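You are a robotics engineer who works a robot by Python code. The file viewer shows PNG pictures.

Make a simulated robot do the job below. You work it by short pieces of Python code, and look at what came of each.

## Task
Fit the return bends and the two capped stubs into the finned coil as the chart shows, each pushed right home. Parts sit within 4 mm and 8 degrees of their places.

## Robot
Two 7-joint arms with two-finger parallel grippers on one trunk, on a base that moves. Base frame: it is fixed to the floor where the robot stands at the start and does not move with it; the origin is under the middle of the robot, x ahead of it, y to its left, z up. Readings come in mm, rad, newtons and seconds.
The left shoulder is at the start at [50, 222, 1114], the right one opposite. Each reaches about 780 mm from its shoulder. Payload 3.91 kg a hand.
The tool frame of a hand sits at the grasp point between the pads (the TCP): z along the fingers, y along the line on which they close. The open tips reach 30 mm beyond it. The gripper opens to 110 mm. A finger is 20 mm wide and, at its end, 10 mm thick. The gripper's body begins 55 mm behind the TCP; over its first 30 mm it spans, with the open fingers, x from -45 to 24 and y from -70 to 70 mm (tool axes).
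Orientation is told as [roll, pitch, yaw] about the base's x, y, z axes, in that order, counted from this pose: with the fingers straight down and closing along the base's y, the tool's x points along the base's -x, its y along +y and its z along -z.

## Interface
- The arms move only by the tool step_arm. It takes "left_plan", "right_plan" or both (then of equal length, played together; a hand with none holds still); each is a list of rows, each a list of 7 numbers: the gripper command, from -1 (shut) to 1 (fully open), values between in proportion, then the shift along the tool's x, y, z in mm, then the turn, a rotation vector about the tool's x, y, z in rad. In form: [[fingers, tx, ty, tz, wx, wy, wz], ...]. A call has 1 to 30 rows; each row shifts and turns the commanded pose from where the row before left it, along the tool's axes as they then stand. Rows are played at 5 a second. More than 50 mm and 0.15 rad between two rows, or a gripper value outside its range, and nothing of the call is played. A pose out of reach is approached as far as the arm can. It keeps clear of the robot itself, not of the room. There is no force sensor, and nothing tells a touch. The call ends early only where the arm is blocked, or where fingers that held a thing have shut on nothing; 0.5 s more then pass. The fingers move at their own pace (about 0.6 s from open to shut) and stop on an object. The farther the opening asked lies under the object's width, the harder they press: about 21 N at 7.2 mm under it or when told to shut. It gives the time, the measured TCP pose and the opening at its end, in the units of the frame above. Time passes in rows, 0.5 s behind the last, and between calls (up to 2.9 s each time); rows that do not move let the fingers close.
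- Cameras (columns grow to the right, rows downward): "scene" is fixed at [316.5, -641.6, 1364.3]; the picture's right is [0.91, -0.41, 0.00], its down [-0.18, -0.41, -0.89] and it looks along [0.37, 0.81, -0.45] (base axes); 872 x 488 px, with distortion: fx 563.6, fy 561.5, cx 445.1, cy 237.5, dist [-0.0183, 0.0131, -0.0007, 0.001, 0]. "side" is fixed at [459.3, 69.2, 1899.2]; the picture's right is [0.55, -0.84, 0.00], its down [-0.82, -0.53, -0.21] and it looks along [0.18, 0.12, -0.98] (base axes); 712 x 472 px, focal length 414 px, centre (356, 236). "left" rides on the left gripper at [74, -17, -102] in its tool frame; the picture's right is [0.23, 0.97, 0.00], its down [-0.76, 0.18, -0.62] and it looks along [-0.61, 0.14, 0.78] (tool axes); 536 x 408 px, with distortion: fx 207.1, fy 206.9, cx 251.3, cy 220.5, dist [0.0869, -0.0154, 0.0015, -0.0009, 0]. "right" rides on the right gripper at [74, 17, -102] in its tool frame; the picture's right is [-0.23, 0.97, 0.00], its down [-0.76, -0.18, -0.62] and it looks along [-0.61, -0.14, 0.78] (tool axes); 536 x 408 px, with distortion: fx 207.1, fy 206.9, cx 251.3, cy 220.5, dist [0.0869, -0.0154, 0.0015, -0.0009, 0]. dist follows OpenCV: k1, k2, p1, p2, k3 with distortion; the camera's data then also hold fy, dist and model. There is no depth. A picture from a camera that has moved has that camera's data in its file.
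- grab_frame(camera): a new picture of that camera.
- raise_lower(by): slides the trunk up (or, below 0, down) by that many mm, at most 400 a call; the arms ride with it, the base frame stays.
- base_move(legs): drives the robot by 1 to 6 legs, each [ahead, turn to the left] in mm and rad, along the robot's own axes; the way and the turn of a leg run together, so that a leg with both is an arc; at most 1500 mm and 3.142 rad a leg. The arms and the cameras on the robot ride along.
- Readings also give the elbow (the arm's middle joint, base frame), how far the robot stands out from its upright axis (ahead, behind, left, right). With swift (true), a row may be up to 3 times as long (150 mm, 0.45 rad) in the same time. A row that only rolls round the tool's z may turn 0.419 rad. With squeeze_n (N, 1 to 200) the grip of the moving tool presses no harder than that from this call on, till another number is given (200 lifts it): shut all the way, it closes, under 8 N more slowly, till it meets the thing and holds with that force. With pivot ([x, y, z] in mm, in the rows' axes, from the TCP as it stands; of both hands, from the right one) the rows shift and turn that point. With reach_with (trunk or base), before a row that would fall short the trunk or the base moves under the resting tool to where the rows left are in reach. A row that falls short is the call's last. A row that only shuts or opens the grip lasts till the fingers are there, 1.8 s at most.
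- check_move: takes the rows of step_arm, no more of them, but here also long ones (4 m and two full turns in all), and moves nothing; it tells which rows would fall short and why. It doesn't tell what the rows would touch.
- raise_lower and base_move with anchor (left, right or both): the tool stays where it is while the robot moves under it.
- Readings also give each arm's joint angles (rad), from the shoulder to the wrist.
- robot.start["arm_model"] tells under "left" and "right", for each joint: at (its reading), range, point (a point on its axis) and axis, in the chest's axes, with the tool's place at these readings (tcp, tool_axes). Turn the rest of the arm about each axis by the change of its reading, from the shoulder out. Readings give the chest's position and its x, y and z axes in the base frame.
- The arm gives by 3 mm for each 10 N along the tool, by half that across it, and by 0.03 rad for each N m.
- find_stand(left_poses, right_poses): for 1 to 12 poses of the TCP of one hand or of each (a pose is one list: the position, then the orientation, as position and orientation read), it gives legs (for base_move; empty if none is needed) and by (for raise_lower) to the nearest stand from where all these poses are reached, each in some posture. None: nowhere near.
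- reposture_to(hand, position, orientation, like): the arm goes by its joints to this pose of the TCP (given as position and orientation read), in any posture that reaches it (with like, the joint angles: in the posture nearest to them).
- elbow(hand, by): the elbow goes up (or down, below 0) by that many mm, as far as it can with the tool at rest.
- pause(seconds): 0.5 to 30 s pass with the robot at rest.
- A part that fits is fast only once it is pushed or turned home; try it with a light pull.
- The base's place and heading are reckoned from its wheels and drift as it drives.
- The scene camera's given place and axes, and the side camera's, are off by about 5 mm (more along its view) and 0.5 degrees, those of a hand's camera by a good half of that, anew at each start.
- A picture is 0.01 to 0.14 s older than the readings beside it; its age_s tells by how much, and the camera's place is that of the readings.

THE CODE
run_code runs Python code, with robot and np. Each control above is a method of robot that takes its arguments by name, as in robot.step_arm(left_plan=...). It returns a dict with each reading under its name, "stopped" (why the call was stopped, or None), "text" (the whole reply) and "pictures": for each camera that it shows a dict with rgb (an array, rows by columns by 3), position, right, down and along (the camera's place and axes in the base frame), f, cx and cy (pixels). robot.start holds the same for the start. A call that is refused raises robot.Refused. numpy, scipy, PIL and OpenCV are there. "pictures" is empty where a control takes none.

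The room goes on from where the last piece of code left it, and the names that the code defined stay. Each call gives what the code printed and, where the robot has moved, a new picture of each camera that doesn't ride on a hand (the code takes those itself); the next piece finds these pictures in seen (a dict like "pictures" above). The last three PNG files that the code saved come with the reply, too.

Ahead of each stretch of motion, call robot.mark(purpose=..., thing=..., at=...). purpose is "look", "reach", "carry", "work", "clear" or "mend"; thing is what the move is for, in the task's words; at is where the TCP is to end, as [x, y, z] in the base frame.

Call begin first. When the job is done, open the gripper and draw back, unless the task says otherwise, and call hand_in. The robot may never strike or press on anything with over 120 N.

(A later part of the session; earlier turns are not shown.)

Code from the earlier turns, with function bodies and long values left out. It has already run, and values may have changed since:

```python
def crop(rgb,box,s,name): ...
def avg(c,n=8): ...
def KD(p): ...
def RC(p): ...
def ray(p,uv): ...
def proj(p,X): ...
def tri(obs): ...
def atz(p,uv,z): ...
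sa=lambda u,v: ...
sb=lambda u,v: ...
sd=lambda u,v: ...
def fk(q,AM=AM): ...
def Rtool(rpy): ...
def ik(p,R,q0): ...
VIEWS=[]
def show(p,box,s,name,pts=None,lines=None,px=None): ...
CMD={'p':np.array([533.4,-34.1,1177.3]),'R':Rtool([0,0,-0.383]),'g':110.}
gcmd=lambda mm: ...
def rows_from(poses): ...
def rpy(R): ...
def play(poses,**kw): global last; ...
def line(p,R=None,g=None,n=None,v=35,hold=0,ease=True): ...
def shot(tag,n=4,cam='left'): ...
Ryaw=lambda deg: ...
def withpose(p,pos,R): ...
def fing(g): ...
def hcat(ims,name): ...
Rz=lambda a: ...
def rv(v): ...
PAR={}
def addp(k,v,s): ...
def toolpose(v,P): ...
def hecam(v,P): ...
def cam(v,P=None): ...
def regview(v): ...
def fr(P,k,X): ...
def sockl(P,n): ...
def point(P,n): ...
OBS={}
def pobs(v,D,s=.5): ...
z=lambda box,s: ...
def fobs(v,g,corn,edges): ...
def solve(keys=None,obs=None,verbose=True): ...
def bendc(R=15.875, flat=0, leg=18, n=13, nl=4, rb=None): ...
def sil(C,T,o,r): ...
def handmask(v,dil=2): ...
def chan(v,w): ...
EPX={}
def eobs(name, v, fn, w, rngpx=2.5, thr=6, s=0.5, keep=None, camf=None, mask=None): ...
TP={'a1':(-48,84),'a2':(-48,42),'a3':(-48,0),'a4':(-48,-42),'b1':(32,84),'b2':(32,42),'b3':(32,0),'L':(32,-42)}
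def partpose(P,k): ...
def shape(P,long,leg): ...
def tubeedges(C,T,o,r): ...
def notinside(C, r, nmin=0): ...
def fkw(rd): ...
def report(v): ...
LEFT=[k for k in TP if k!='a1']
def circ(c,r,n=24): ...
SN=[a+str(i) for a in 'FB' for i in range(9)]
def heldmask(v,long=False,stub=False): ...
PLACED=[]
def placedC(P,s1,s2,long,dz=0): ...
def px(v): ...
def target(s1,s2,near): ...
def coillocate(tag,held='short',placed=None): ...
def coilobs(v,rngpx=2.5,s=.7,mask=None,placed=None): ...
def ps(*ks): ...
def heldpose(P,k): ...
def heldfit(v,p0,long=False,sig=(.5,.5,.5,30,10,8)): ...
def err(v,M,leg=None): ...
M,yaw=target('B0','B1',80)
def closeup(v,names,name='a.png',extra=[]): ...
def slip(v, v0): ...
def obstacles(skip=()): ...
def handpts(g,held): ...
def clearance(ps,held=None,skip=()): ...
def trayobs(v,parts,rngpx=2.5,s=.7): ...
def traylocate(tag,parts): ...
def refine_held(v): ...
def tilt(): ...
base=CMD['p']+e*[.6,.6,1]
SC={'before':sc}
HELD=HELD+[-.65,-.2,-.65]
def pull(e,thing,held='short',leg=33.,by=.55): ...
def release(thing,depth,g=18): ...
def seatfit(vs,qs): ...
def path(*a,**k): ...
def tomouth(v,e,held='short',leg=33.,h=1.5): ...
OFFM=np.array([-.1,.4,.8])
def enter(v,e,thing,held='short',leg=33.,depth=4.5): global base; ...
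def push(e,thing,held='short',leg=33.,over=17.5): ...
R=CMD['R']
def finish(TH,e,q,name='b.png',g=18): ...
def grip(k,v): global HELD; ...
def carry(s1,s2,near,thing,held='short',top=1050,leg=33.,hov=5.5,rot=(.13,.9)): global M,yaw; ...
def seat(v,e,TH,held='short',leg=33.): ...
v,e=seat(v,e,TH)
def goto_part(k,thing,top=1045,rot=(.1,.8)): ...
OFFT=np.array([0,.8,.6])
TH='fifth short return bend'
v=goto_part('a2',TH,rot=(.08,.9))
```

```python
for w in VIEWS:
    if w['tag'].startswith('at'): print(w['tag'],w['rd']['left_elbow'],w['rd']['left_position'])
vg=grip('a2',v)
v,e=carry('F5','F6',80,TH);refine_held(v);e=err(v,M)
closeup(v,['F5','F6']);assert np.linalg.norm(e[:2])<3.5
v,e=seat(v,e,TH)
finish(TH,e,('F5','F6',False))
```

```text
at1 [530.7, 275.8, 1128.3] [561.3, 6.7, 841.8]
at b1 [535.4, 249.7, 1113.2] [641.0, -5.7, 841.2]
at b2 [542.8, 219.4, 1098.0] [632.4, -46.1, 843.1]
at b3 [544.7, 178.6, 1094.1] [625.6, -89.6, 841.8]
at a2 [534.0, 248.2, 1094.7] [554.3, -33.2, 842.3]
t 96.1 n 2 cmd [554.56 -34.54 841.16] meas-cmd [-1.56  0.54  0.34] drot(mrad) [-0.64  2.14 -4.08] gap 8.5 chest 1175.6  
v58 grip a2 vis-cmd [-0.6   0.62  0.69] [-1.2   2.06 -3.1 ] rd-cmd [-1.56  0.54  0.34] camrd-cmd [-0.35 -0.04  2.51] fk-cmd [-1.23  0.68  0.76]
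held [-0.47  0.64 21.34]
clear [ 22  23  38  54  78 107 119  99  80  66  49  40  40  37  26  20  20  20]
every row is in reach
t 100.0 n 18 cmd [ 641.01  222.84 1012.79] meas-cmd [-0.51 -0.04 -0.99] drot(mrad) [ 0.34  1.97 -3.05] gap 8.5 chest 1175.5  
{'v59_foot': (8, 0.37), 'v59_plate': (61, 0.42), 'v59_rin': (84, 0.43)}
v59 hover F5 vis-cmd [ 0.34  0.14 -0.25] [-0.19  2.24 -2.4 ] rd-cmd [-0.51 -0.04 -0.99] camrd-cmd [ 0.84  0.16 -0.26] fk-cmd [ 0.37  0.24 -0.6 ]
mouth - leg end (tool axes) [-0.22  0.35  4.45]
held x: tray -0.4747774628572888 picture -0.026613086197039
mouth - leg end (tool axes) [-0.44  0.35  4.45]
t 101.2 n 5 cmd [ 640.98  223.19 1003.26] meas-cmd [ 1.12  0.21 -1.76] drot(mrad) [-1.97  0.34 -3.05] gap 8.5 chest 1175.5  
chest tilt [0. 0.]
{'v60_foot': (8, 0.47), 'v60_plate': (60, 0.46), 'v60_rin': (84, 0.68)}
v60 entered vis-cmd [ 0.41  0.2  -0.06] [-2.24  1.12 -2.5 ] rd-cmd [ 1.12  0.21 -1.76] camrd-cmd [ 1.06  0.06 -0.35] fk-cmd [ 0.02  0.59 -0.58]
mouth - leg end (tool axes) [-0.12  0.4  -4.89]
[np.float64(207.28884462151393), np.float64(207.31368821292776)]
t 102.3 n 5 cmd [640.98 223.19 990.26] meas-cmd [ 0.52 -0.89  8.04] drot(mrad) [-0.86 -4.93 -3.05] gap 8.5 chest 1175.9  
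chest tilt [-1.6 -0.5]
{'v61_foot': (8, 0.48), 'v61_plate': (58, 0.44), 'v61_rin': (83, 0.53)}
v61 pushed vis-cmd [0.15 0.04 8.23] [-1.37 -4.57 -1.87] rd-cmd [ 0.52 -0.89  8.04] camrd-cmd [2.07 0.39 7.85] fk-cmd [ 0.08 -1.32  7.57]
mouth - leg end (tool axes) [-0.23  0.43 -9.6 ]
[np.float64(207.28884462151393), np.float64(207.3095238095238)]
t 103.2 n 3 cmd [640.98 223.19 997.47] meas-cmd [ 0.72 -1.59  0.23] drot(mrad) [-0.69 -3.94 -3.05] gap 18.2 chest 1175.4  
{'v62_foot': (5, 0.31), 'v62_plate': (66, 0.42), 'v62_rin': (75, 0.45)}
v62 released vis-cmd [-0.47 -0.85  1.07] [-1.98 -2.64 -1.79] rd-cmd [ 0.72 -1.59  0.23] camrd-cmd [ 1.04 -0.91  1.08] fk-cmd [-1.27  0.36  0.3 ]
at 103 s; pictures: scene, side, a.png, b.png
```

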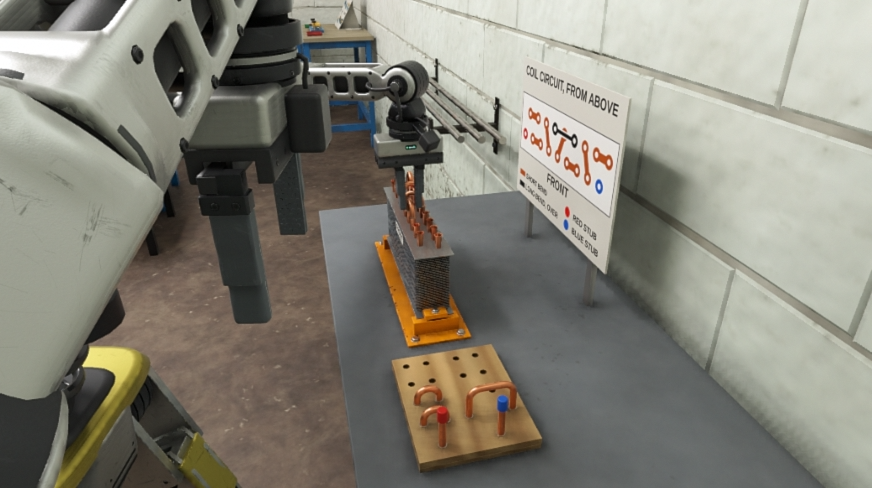

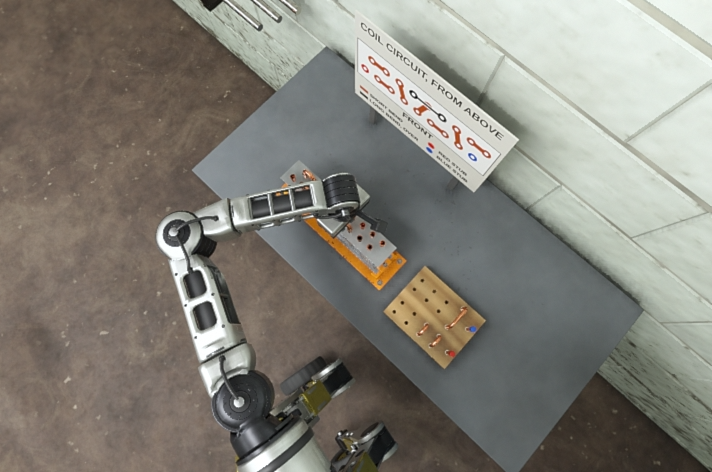

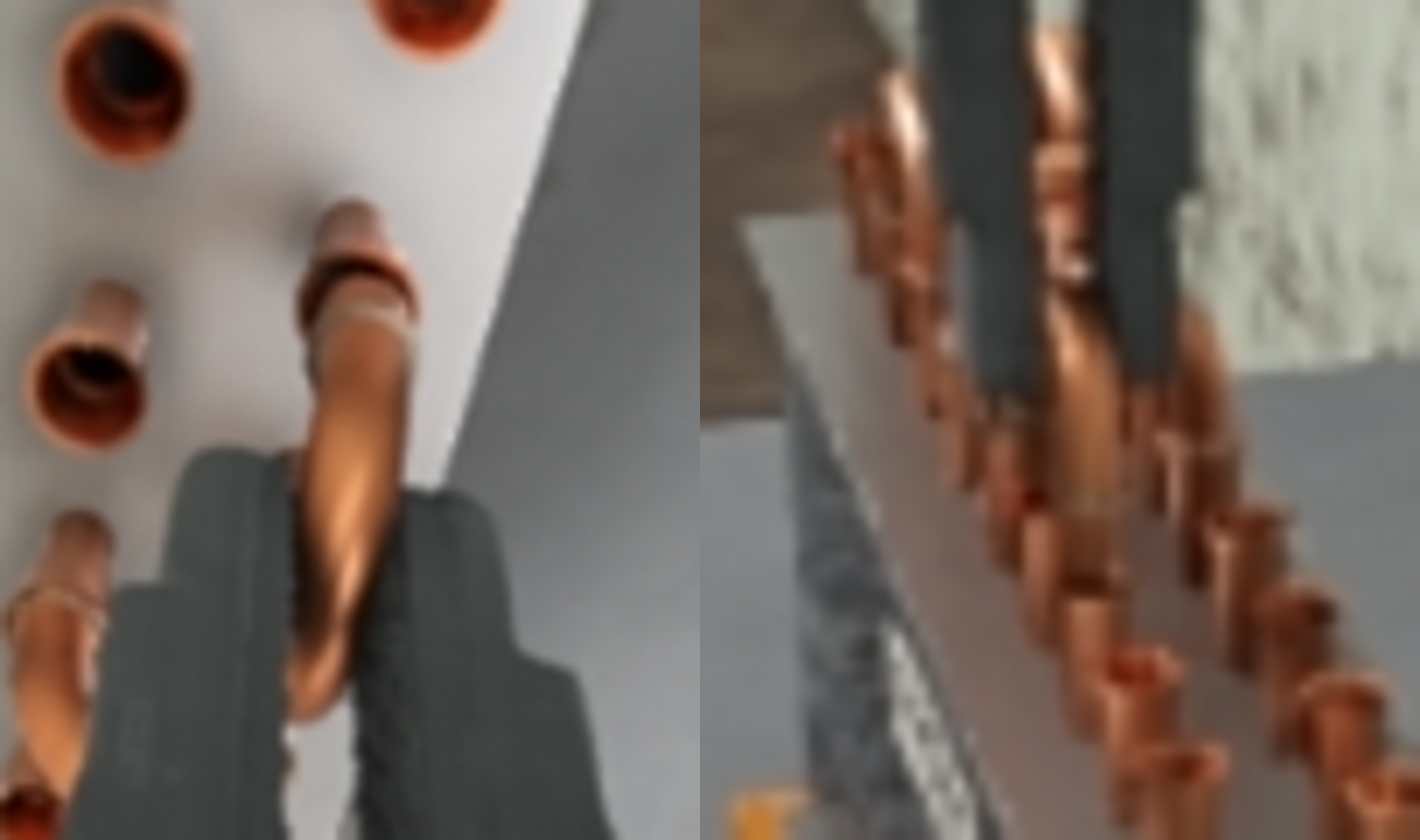

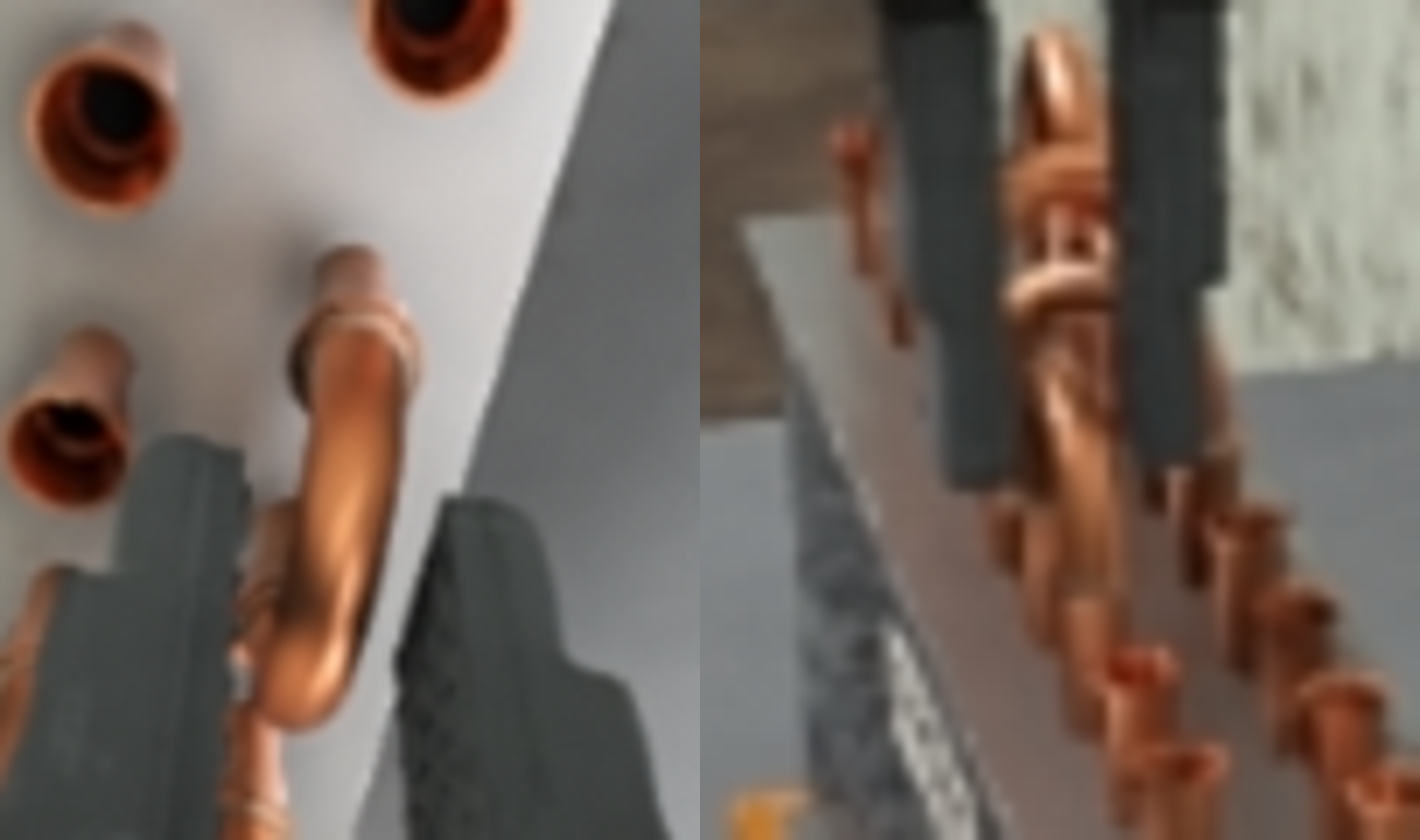

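```python
TH='sixth short return bend';OFFM=np.array([-.1,.3,.5])
v=goto_part('a3',TH);show(v,(0,0,400,260),2,'c.png',px=px(v))
tp,tR=toolpose(v,PAR);assert np.linalg.norm(tR.T@(partpose(PAR,'a3')[0]-tp)-[0,0,21.3])<3.5
vg=grip('a3',v)
v,e=carry('F7','B6',20,TH);refine_held(v);e=err(v,M)
closeup(v,['F7','B6']);assert np.linalg.norm(e[:2])<3.5
v,e=seat(v,e,TH)
finish(TH,e,('F7','B6',False))
```

```text
clear [ 19  25  48  60  60  64  81  87 100 118 137 119  91  68  42  18  14  14  14]
t 107.3 n 19 cmd [547.42 -75.66 841.18] meas-cmd [-1.42 -1.84  0.12] drot(mrad) [5.1  0.14 2.91] gap 23.8 chest 1175.8  
{'v63_a3': (29, 0.54), 'v63_a4': (30, 0.44), 'v63_L': (5, 0.33), 'v63_tray': (52, 0.23), 'v63_hole': (48, 0.21)}
v63 at a3 vis-cmd [-1.19 -0.86  0.34] [2.88 0.22 0.82] rd-cmd [-1.42 -1.84  0.12] camrd-cmd [-0.91  0.48  1.69] fk-cmd [-2.55  0.23  0.45]
part in tool [-0.83  1.74 21.05] [-0.   -0.04  0.01  2.04 -0.09 -3.92]
t 108.0 n 2 cmd [548.2  -74.56 841.35] meas-cmd [-0.8   0.96 -0.05] drot(mrad) [5.27 1.12 2.91] gap 8.8 chest 1175.7  
v64 grip a3 vis-cmd [-0.67 -0.29  0.13] [1.98 1.83 0.67] rd-cmd [-0.8   0.96 -0.05] camrd-cmd [ 0.84 -0.67  1.19] fk-cmd [-1.23  0.55  0.56]
held [ 0.15 -0.08 21.  ]
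clear [ 23  26  45  66  97 133 128  97  72  46  40  34  20  17  16]
every row is in reach
t 111.2 n 15 cmd [ 647.93  181.96 1012.75] meas-cmd [2.77 0.34 0.85] drot(mrad) [ 1.38 -3.76 -0.86] gap 8.9 chest 1177.0  
{'v65_foot': (30, 0.52), 'v65_plate': (96, 0.48), 'v65_rin': (48, 0.85)}
v65 hover F7 vis-cmd [1.35 0.89 1.64] [ 0.58 -3.12 -1.91] rd-cmd [2.77 0.34 0.85] camrd-cmd [2.64 1.56 0.9 ] fk-cmd [ 1.36 -0.    1.78]
mouth - leg end (tool axes) [ 1.75 -0.02  6.64]
held x: tray 0.14666774373342392 picture -0.62898343428307
mouth - leg end (tool axes) [ 2.14 -0.02  6.64]
t 112.4 n 5 cmd [ 646.74  181.53 1002.24] meas-cmd [ 0.36  0.07 -1.04] drot(mrad) [-0.85 -3.5  -2.87] gap 8.9 chest 1177.0  
chest tilt [0.1 0. ]
{'v66_foot': (33, 0.41), 'v66_plate': (90, 0.76), 'v66_rin': (48, 0.42)}
v66 entered vis-cmd [0.26 0.4  0.22] [-0.66 -3.06 -3.14] rd-cmd [ 0.36  0.07 -1.04] camrd-cmd [0.99 1.44 1.2 ] fk-cmd [-0.32 -0.49 -0.06]
mouth - leg end (tool axes) [-0.37  0.11 -5.29]
[np.float64(208.22340425531914), np.float64(208.23741007194243)]
t 113.7 n 5 cmd [646.74 181.53 989.24] meas-cmd [ 0.66 -0.53  8.16] drot(mrad) [  0.64 -10.42   1.12] gap 8.9 chest 1176.5  
chest tilt [-1.5 -0.3]
{'v67_foot': (33, 0.44), 'v67_plate': (93, 0.82), 'v67_rin': (48, 0.51)}
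v67 pushed vis-cmd [ 0.4  -0.22  8.73] [ -0.83 -10.45  -1.2 ] rd-cmd [ 0.66 -0.53  8.16] camrd-cmd [0.78 0.23 9.15] fk-cmd [ 0.52 -1.49  7.75]
mouth - leg end (tool axes) [-0.16  0.85 -9.78]
[np.float64(208.22340425531914), np.float64(208.25182481751824)]
t 114.7 n 3 cmd [646.74 181.53 996.26] meas-cmd [-2.04  0.77  1.84] drot(mrad) [-4.79  1.44 -1.86] gap 18.1 chest 1177.6  
{'v68_foot': (27, 0.4), 'v68_plate': (96, 0.73), 'v68_rin': (43, 0.52)}
v68 released vis-cmd [-0.85  0.33  1.55] [-5.4   1.81 -1.41] rd-cmd [-2.04  0.77  1.84] camrd-cmd [-0.93  1.48  1.51] fk-cmd [-1.26  0.33  1.77]
at 115 s; pictures: scene, side, c.png, a.png, b.png
```

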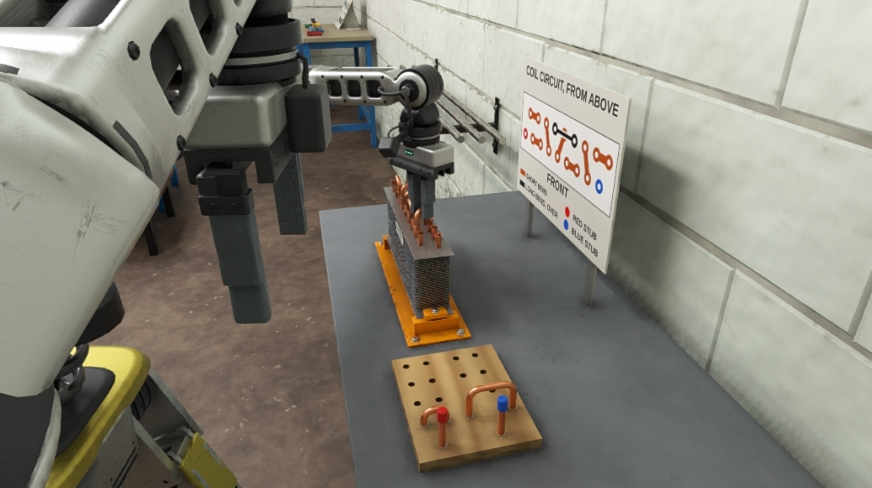

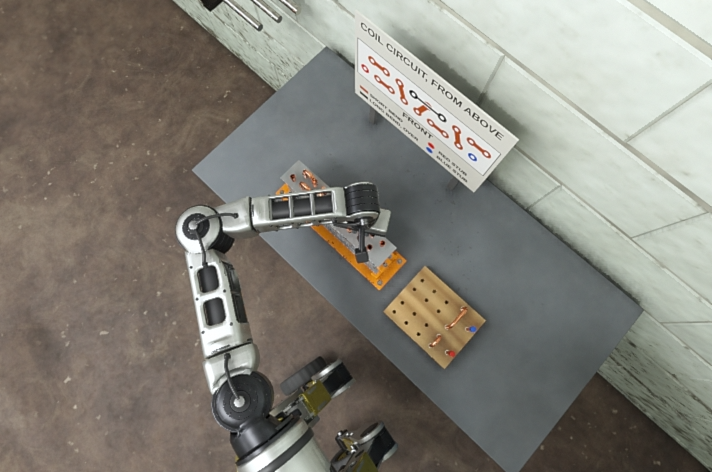

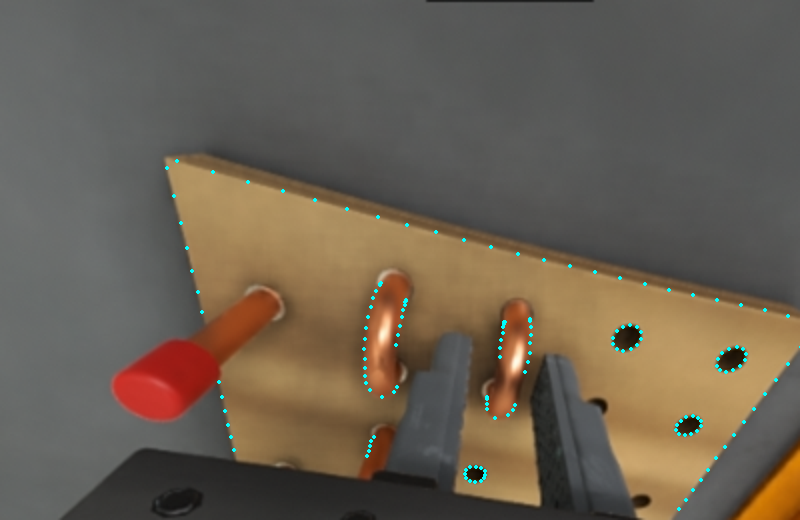

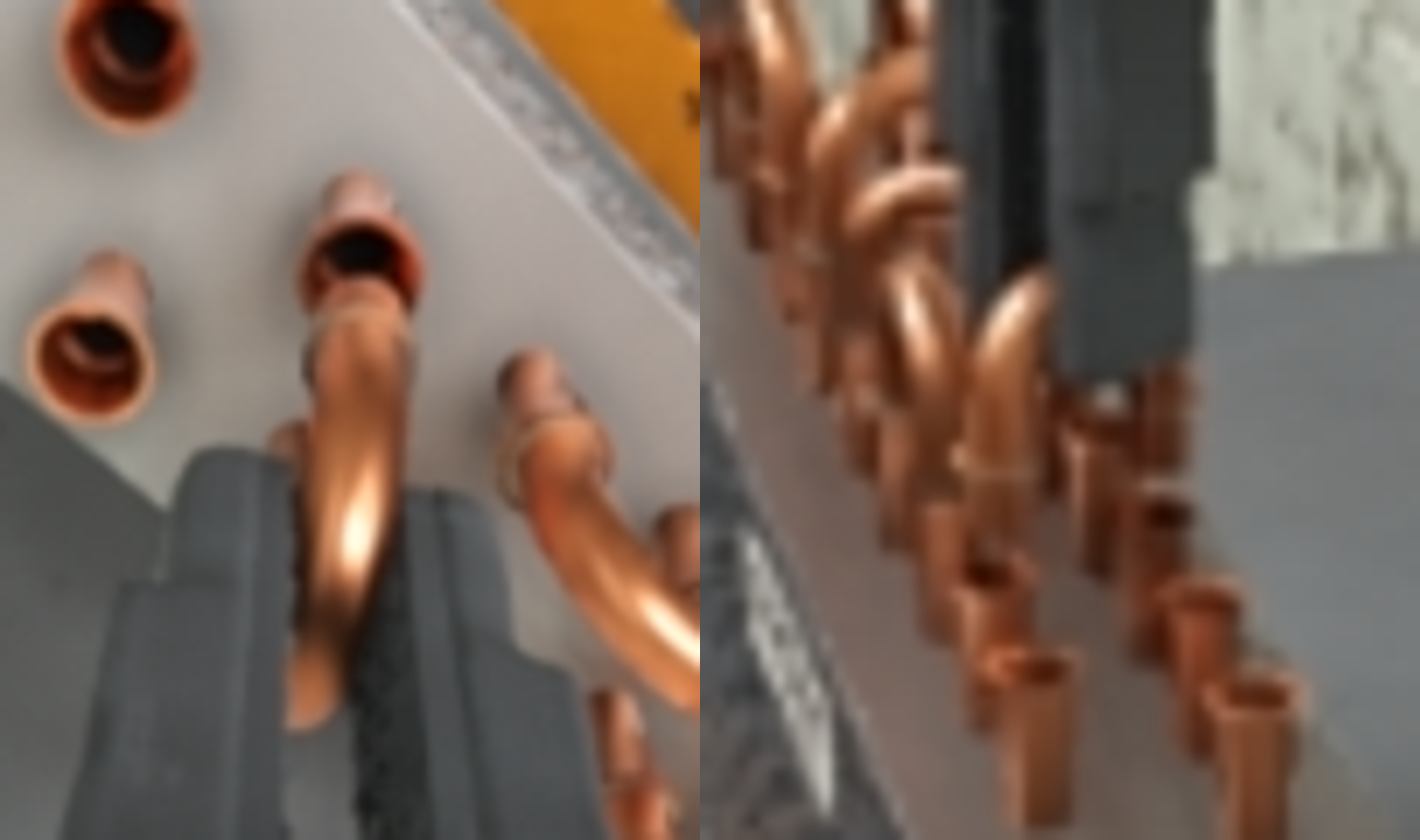

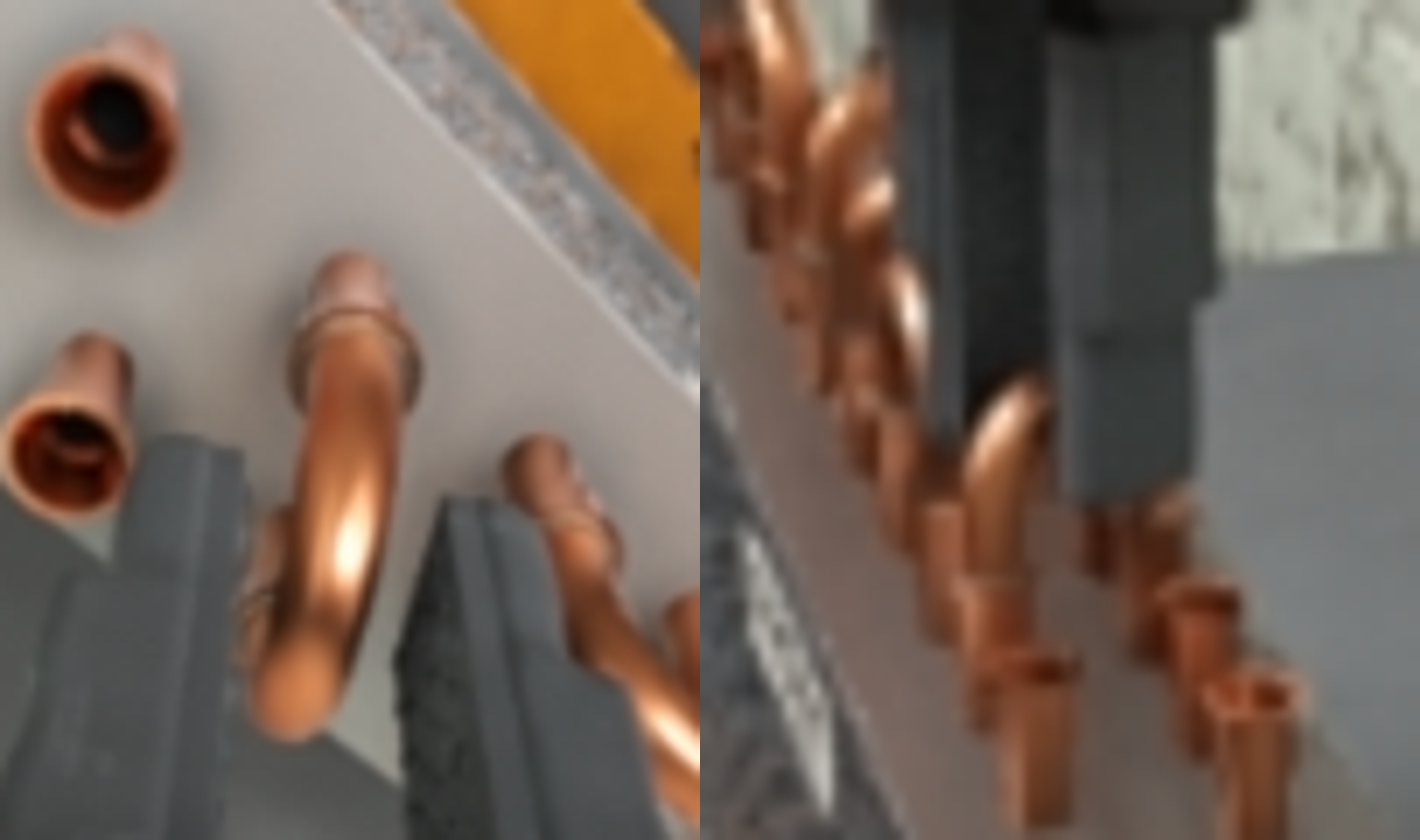

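```python
_coilobs2=coilobs
def coilobs(v,rngpx=2.5,s=.7,mask=None,placed=None):
    _coilobs2(v,rngpx,s,mask,placed)
    placed=[q for q in (PLACED if placed is None else placed) if q[1]]
    if not placed: return
    CT=[placedC(PAR,*q) for q in placed];Ca=np.vstack([c for c,t in CT]);T=np.vstack([t for c,t in CT]);sel=Ca[:,2]>point(PAR,'F0')[2]+8
    C,T=Ca[sel],T[sel];S0=np.array([point(PAR,n) for n in SN]);axes=np.concatenate([S0-[0,0,zz] for zz in(0,6,12,18,24)]);ni=notinside(Ca,PAR['tube'][0])
    def keep(X,o):
        D=X-o;D/=np.linalg.norm(D,axis=1)[:,None];dd=np.linalg.norm(np.cross((axes-o)[None],D[:,None]),axis=2).min(1)
        Y=((o+D*((PAR['coil'][2]-o[2])/D[:,2:]))-PAR['coil'][:3])@Rz(PAR['coil'][3]/1000)
        return ni(X,o)&(dd>8)&(np.abs(Y[:,0])<31)
    eobs(v['id']+'_bends',v,lambda P,o:tubeedges(C,T,o,P['tube'][0]),[1,-.5,-.5],rngpx,thr=10,s=1.,keep=keep,mask=mask)
for vi,npl in[(53,3),(59,4),(65,5),(66,5),(68,6)]:
    w=VIEWS[vi];p0=toolpose(w,PAR);p0=p0[0]+p0[1]@[0,0,54];keep_=PAR[w['id']].copy();coilobs(w,2,mask=w['mask'],placed=PLACED[:npl])
    solve([w['id']],[k for k in OBS if k.startswith(w['id']+'_') and not k.endswith('rin')],verbose=False);p1=toolpose(w,PAR)
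    print(vi,p1[0]+p1[1]@[0,0,54]-p0,len(EPX[w['id']+'_bends']));PAR[w['id']]=keep_
TH='seventh short return bend'
v=goto_part('a4',TH);show(v,(0,0,400,260),2,'c.png',px=px(v))
tp,tR=toolpose(v,PAR);assert np.linalg.norm(tR.T@(partpose(PAR,'a4')[0]-tp)-[0,0,21.3])<3.5
vg=grip('a4',v)
v,e=carry('B7','B8',80,TH,hov=7);refine_held(v);e=err(v,M)
SC['h7']=closeup(v,['B7','B8']);show(cam(v),(130,0,400,260),4,'b.png',px=px(v))
```

```text
53 [ 0.21 -0.04 -0.05] 23
59 [-0.05 -0.04  0.74] 1
65 [ 0.06 -0.01 -0.19] 28
66 [-0.02  0.01 -0.08] 16
68 [-0.03  0.13  0.03] 23
clear [  6  18  44  60  70  90 111 139 137 100  60  23  10   5   5   6]
t 118.3 n 16 cmd [ 540.13 -117.01  841.2 ] meas-cmd [ 0.67 -1.19 -0.1 ] drot(mrad) [-0.17 -0.98 -4.09] gap 24.0 chest 1174.4  
{'v69_a4': (31, 0.67), 'v69_L': (15, 0.3), 'v69_tray': (50, 0.17), 'v69_hole': (76, 0.21)}
v69 at a4 vis-cmd [ 0.37 -1.29 -0.11] [-2.87  0.04 -4.77] rd-cmd [ 0.67 -1.19 -0.1 ] camrd-cmd [ 0.07 -0.76  2.01] fk-cmd [-1.15 -1.88 -0.64]
part in tool [ 0.69  2.05 20.61] [ 0.03  0.05 -0.01 -3.88 -0.    1.81]
t 118.9 n 2 cmd [ 539.91 -115.51  841.68] meas-cmd [-0.91 -0.59  0.32] drot(mrad) [-2.14 -0.64 -4.09] gap 9.1 chest 1174.4  
v70 grip a4 vis-cmd [-0.61 -1.04  0.67] [-2.73 -0.14 -4.58] rd-cmd [-0.91 -0.59  0.32] camrd-cmd [-0.27  0.59  1.76] fk-cmd [-1.57 -0.93 -0.22]
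held [-0.81  0.5  21.9 ]
clear [ 14  14  21  37  52  77 106 133 144 116  91  72  64  43  26  20  21  20]
every row is in reach
t 122.7 n 18 cmd [ 654.47  139.75 1015.14] meas-cmd [-0.07 -0.05 -1.24] drot(mrad) [-3.13 -0.47 -2.05] gap 9.2 chest 1176.1  
{'v71_foot': (6, 0.34), 'v71_plate': (48, 0.38), 'v71_rin': (12, 0.19), 'v71_bends': (3, 0.75)}
v71 hover B7 vis-cmd [-0.02  0.31  0.03] [-2.65 -0.35 -2.15] rd-cmd [-0.07 -0.05 -1.24] camrd-cmd [ 0.28  0.95 -0.84] fk-cmd [-0.5  -1.1   0.16]
mouth - leg end (tool axes) [-0.13  0.13  6.53]
held x: tray -0.81485948149537 picture -0.2752586493574465
mouth - leg end (tool axes) [-0.4   0.13  6.53]
at 123 s; pictures: scene, side, c.png, a.png, b.png
```

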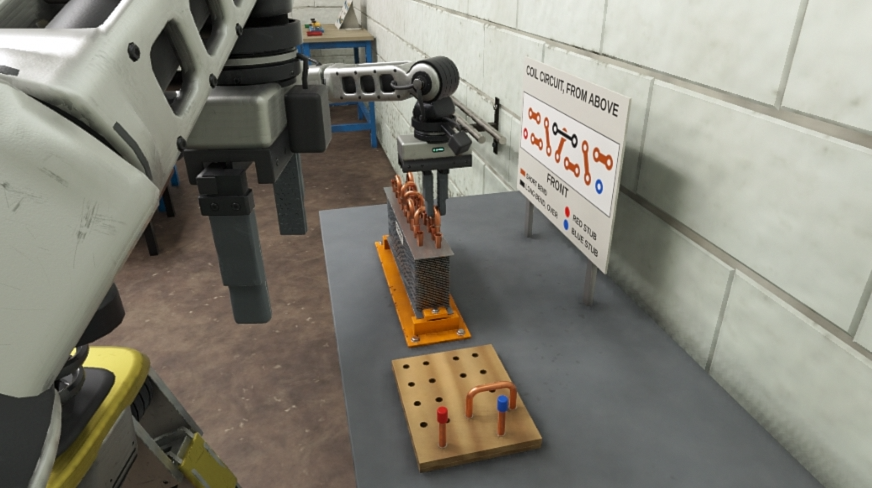

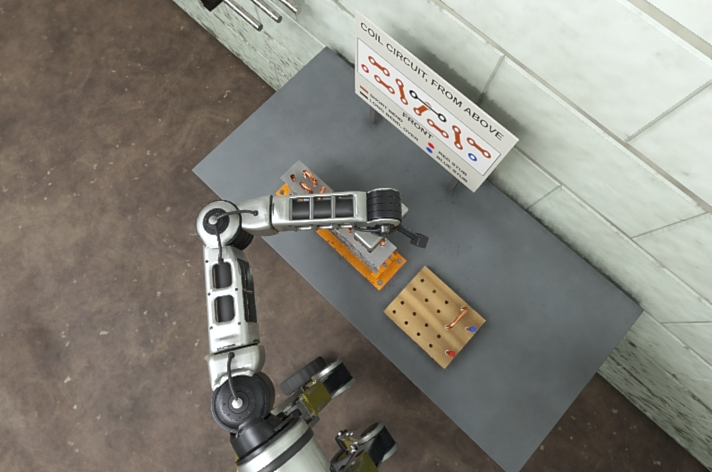

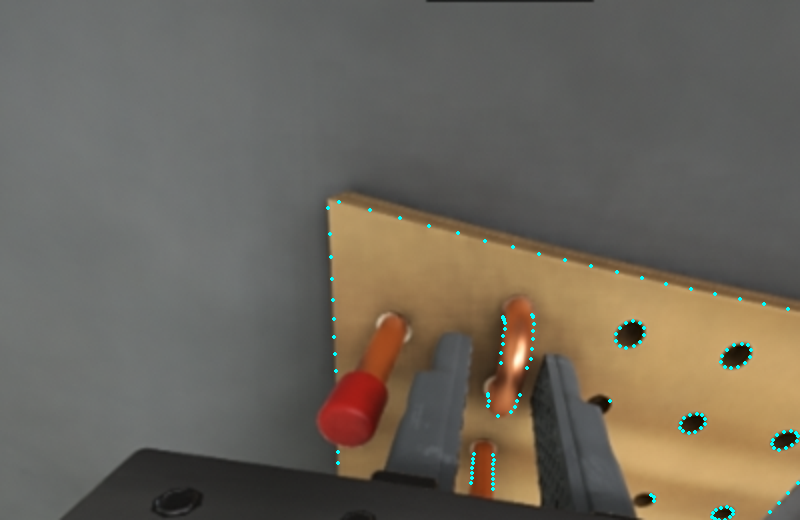

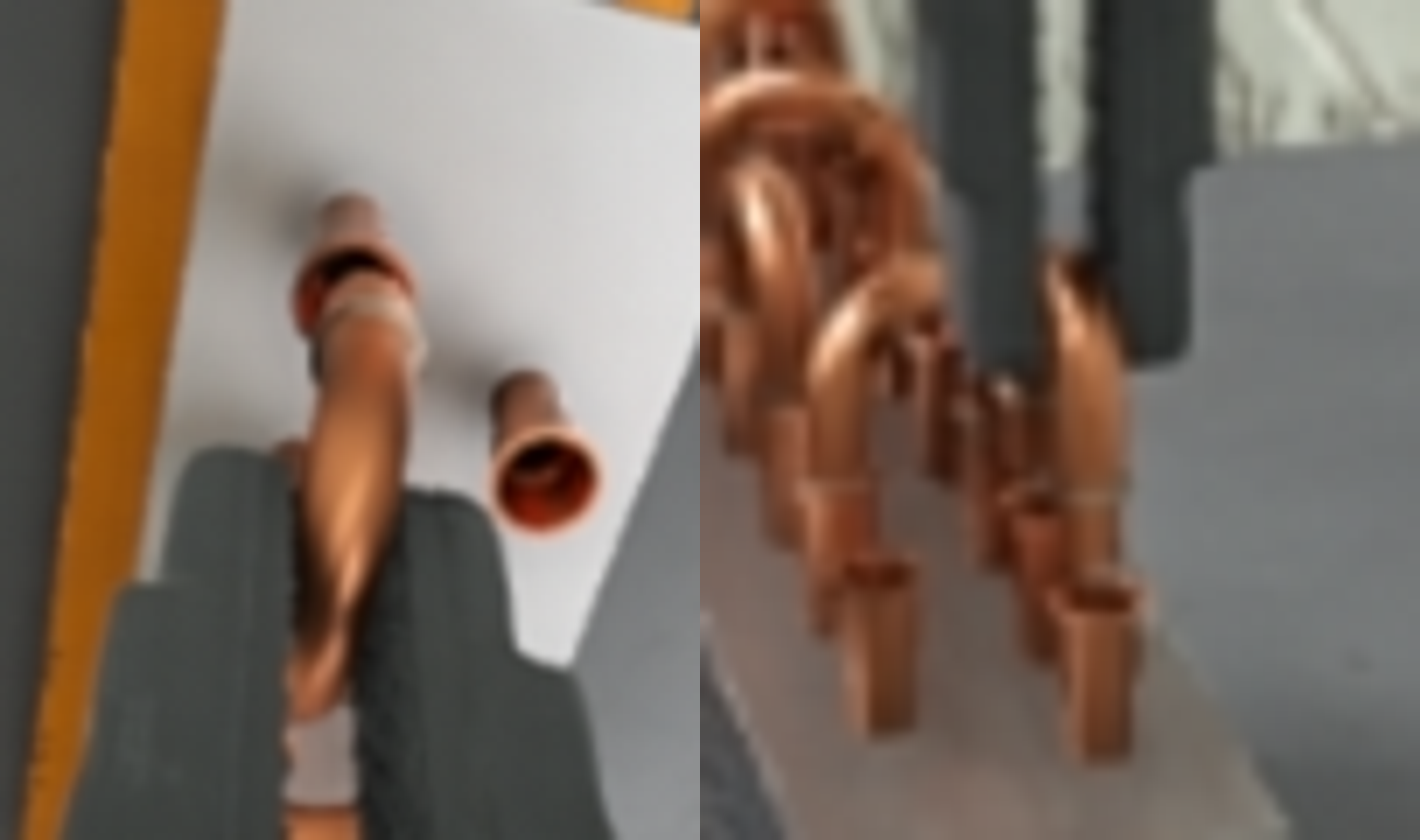

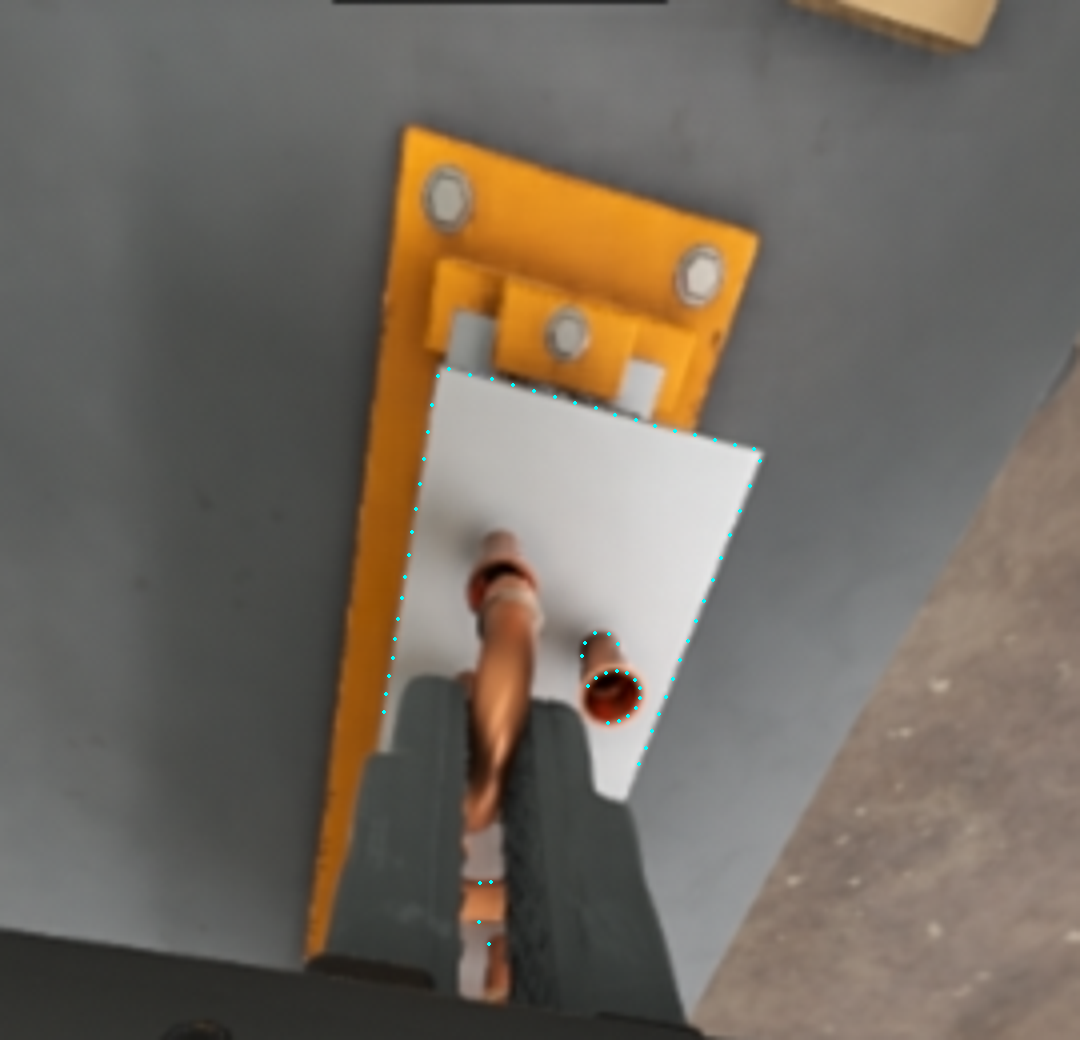

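```python
ims=[show(hecam(VIEWS[i],PAR),(240,135,272,172),11,None,lines=[circ(np.array([15.6,.1,zz]),r_) for zz,r_ in((44.5,5.8),(54.5,4.5))]) for i in(14,53,59,71)];hcat(ims,'a.png')
ims=[show(hecam(VIEWS[i],PAR),(240,135,272,172),11,None) for i in(14,53,59,71)];hcat(ims,'b.png')
```

```text
at 123 s; pictures: a.png, b.png
```

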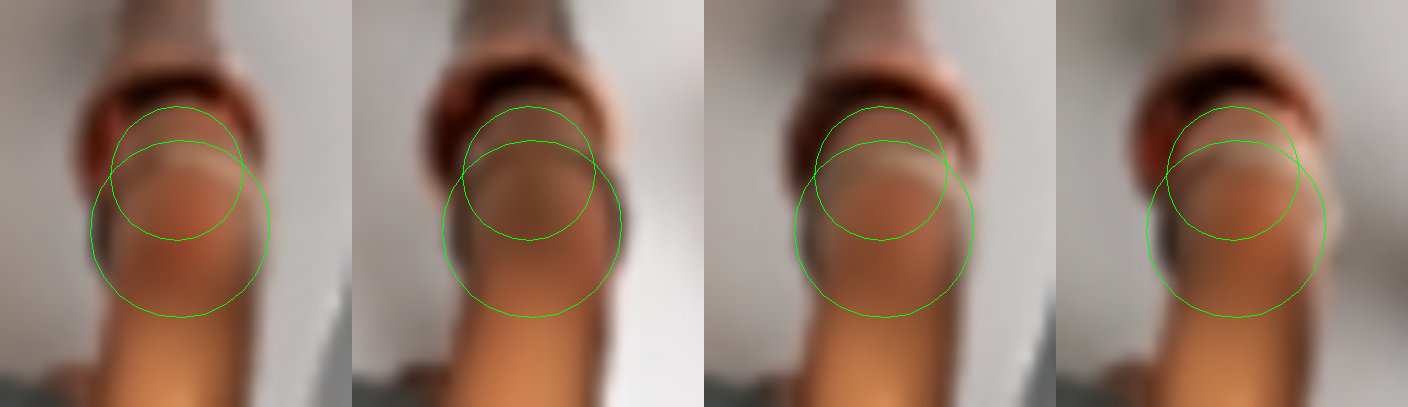

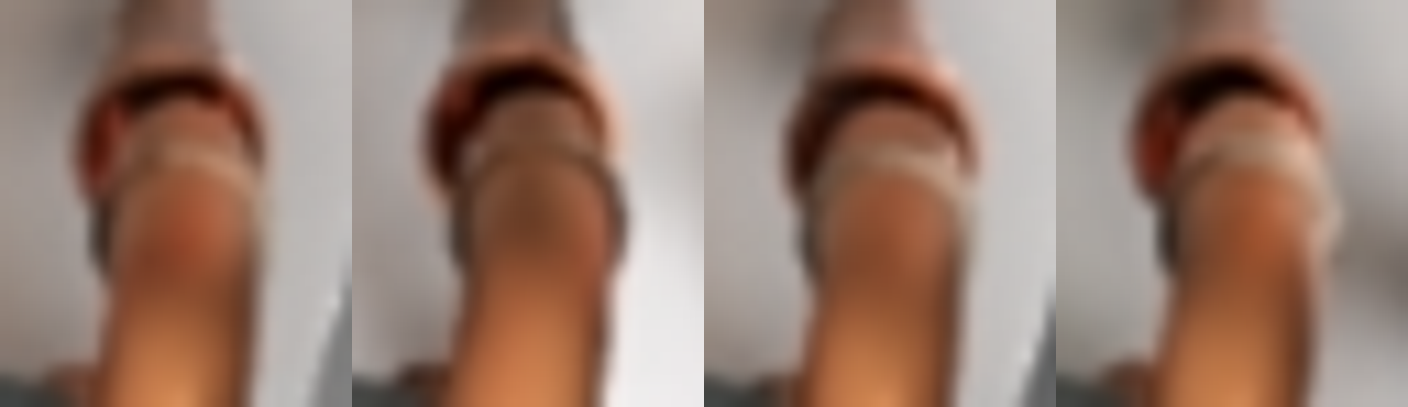

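```python
HELD[1]=1.0;HELD[0]=-.2;e=err(v,M)
v,e=seat(v,e,TH)
finish(TH,e,('B7','B8',False))
TH='long return bend';OFFT=np.array([0,-.3,.4])
v=goto_part('L',TH);show(v,(0,0,480,260),3,'a.png',px=px(v));print(last['left_elbow'])
```

```text
mouth - leg end (tool axes) [-0.74 -0.77  6.53]
t 124.0 n 5 cmd [ 655.41  140.34 1003.85] meas-cmd [-0.41  0.16 -0.75] drot(mrad) [-3.13 -0.47 -2.05] gap 9.2 chest 1176.1  
chest tilt [0.1 0. ]
{'v72_foot': (6, 0.49), 'v72_plate': (46, 0.51), 'v72_rin': (12, 0.32), 'v72_bends': (3, 0.98)}
v72 entered vis-cmd [0.16 0.13 0.6 ] [-3.48 -0.55 -2.23] rd-cmd [-0.41  0.16 -0.75] camrd-cmd [1.85 1.6  0.7 ] fk-cmd [-1.06 -1.14  0.15]
mouth - leg end (tool axes) [-0.16  0.26 -4.19]
[np.float64(207.15573770491804), np.float64(207.42)]
t 125.1 n 5 cmd [655.41 140.34 990.85] meas-cmd [ 0.19 -0.24  7.55] drot(mrad) [-2.37 -7.71 -4.04] gap 9.2 chest 1176.0  
chest tilt [-1.2  0. ]
{'v73_foot': (5, 0.45), 'v73_plate': (46, 0.35), 'v73_rin': (12, 0.3), 'v73_bends': (3, 1.15)}
v73 pushed vis-cmd [-0.22  0.04  7.62] [-2.51 -6.57 -1.74] rd-cmd [ 0.19 -0.24  7.55] camrd-cmd [0.68 0.76 7.12] fk-cmd [-1.31 -0.95  7.23]
mouth - leg end (tool axes) [ -0.21   0.16 -10.17]
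[np.float64(207.15573770491804), np.float64(207.70982142857142)]
t 126.0 n 3 cmd [655.41 140.34 997.48] meas-cmd [-1.51 -1.44  0.22] drot(mrad) [-1.04 -5.91 -4.05] gap 18.0 chest 1175.1  
{'v74_foot': (5, 0.39), 'v74_plate': (41, 0.46), 'v74_rin': (7, 0.37), 'v74_bends': (21, 0.9)}
v74 released vis-cmd [-0.87 -1.    0.76] [-1.19 -5.66 -3.06] rd-cmd [-1.51 -1.44  0.22] camrd-cmd [0.15 0.25 1.24] fk-cmd [-1.52 -1.51 -0.22]
clear [ 19  24  42  60  69  86 100 117 137 155 134 108  80  52  26  13  10   8   8]
t 130.3 n 19 cmd [ 619.07 -129.71  863.43] meas-cmd [-1.57 -0.69 -0.13] drot(mrad) [ 3.3   1.46 -1.09] gap 23.9 chest 1176.4  
{'v75_L': (48, 0.48), 'v75_tray': (50, 0.23), 'v75_hole': (148, 0.21)}
v75 at L vis-cmd [-0.57 -0.85 -0.52] [ 2.61  0.49 -1.05] rd-cmd [-1.57 -0.69 -0.13] camrd-cmd [0.36 0.67 0.58] fk-cmd [-0.61 -2.56  0.03]
part in tool [-0.51  0.57 20.3 ] [-0.04 -0.06  0.07  1.02  0.31  1.35]
[546.5, 144.2, 1098.7]
at 130 s; pictures: scene, side, b.png, a.png
```

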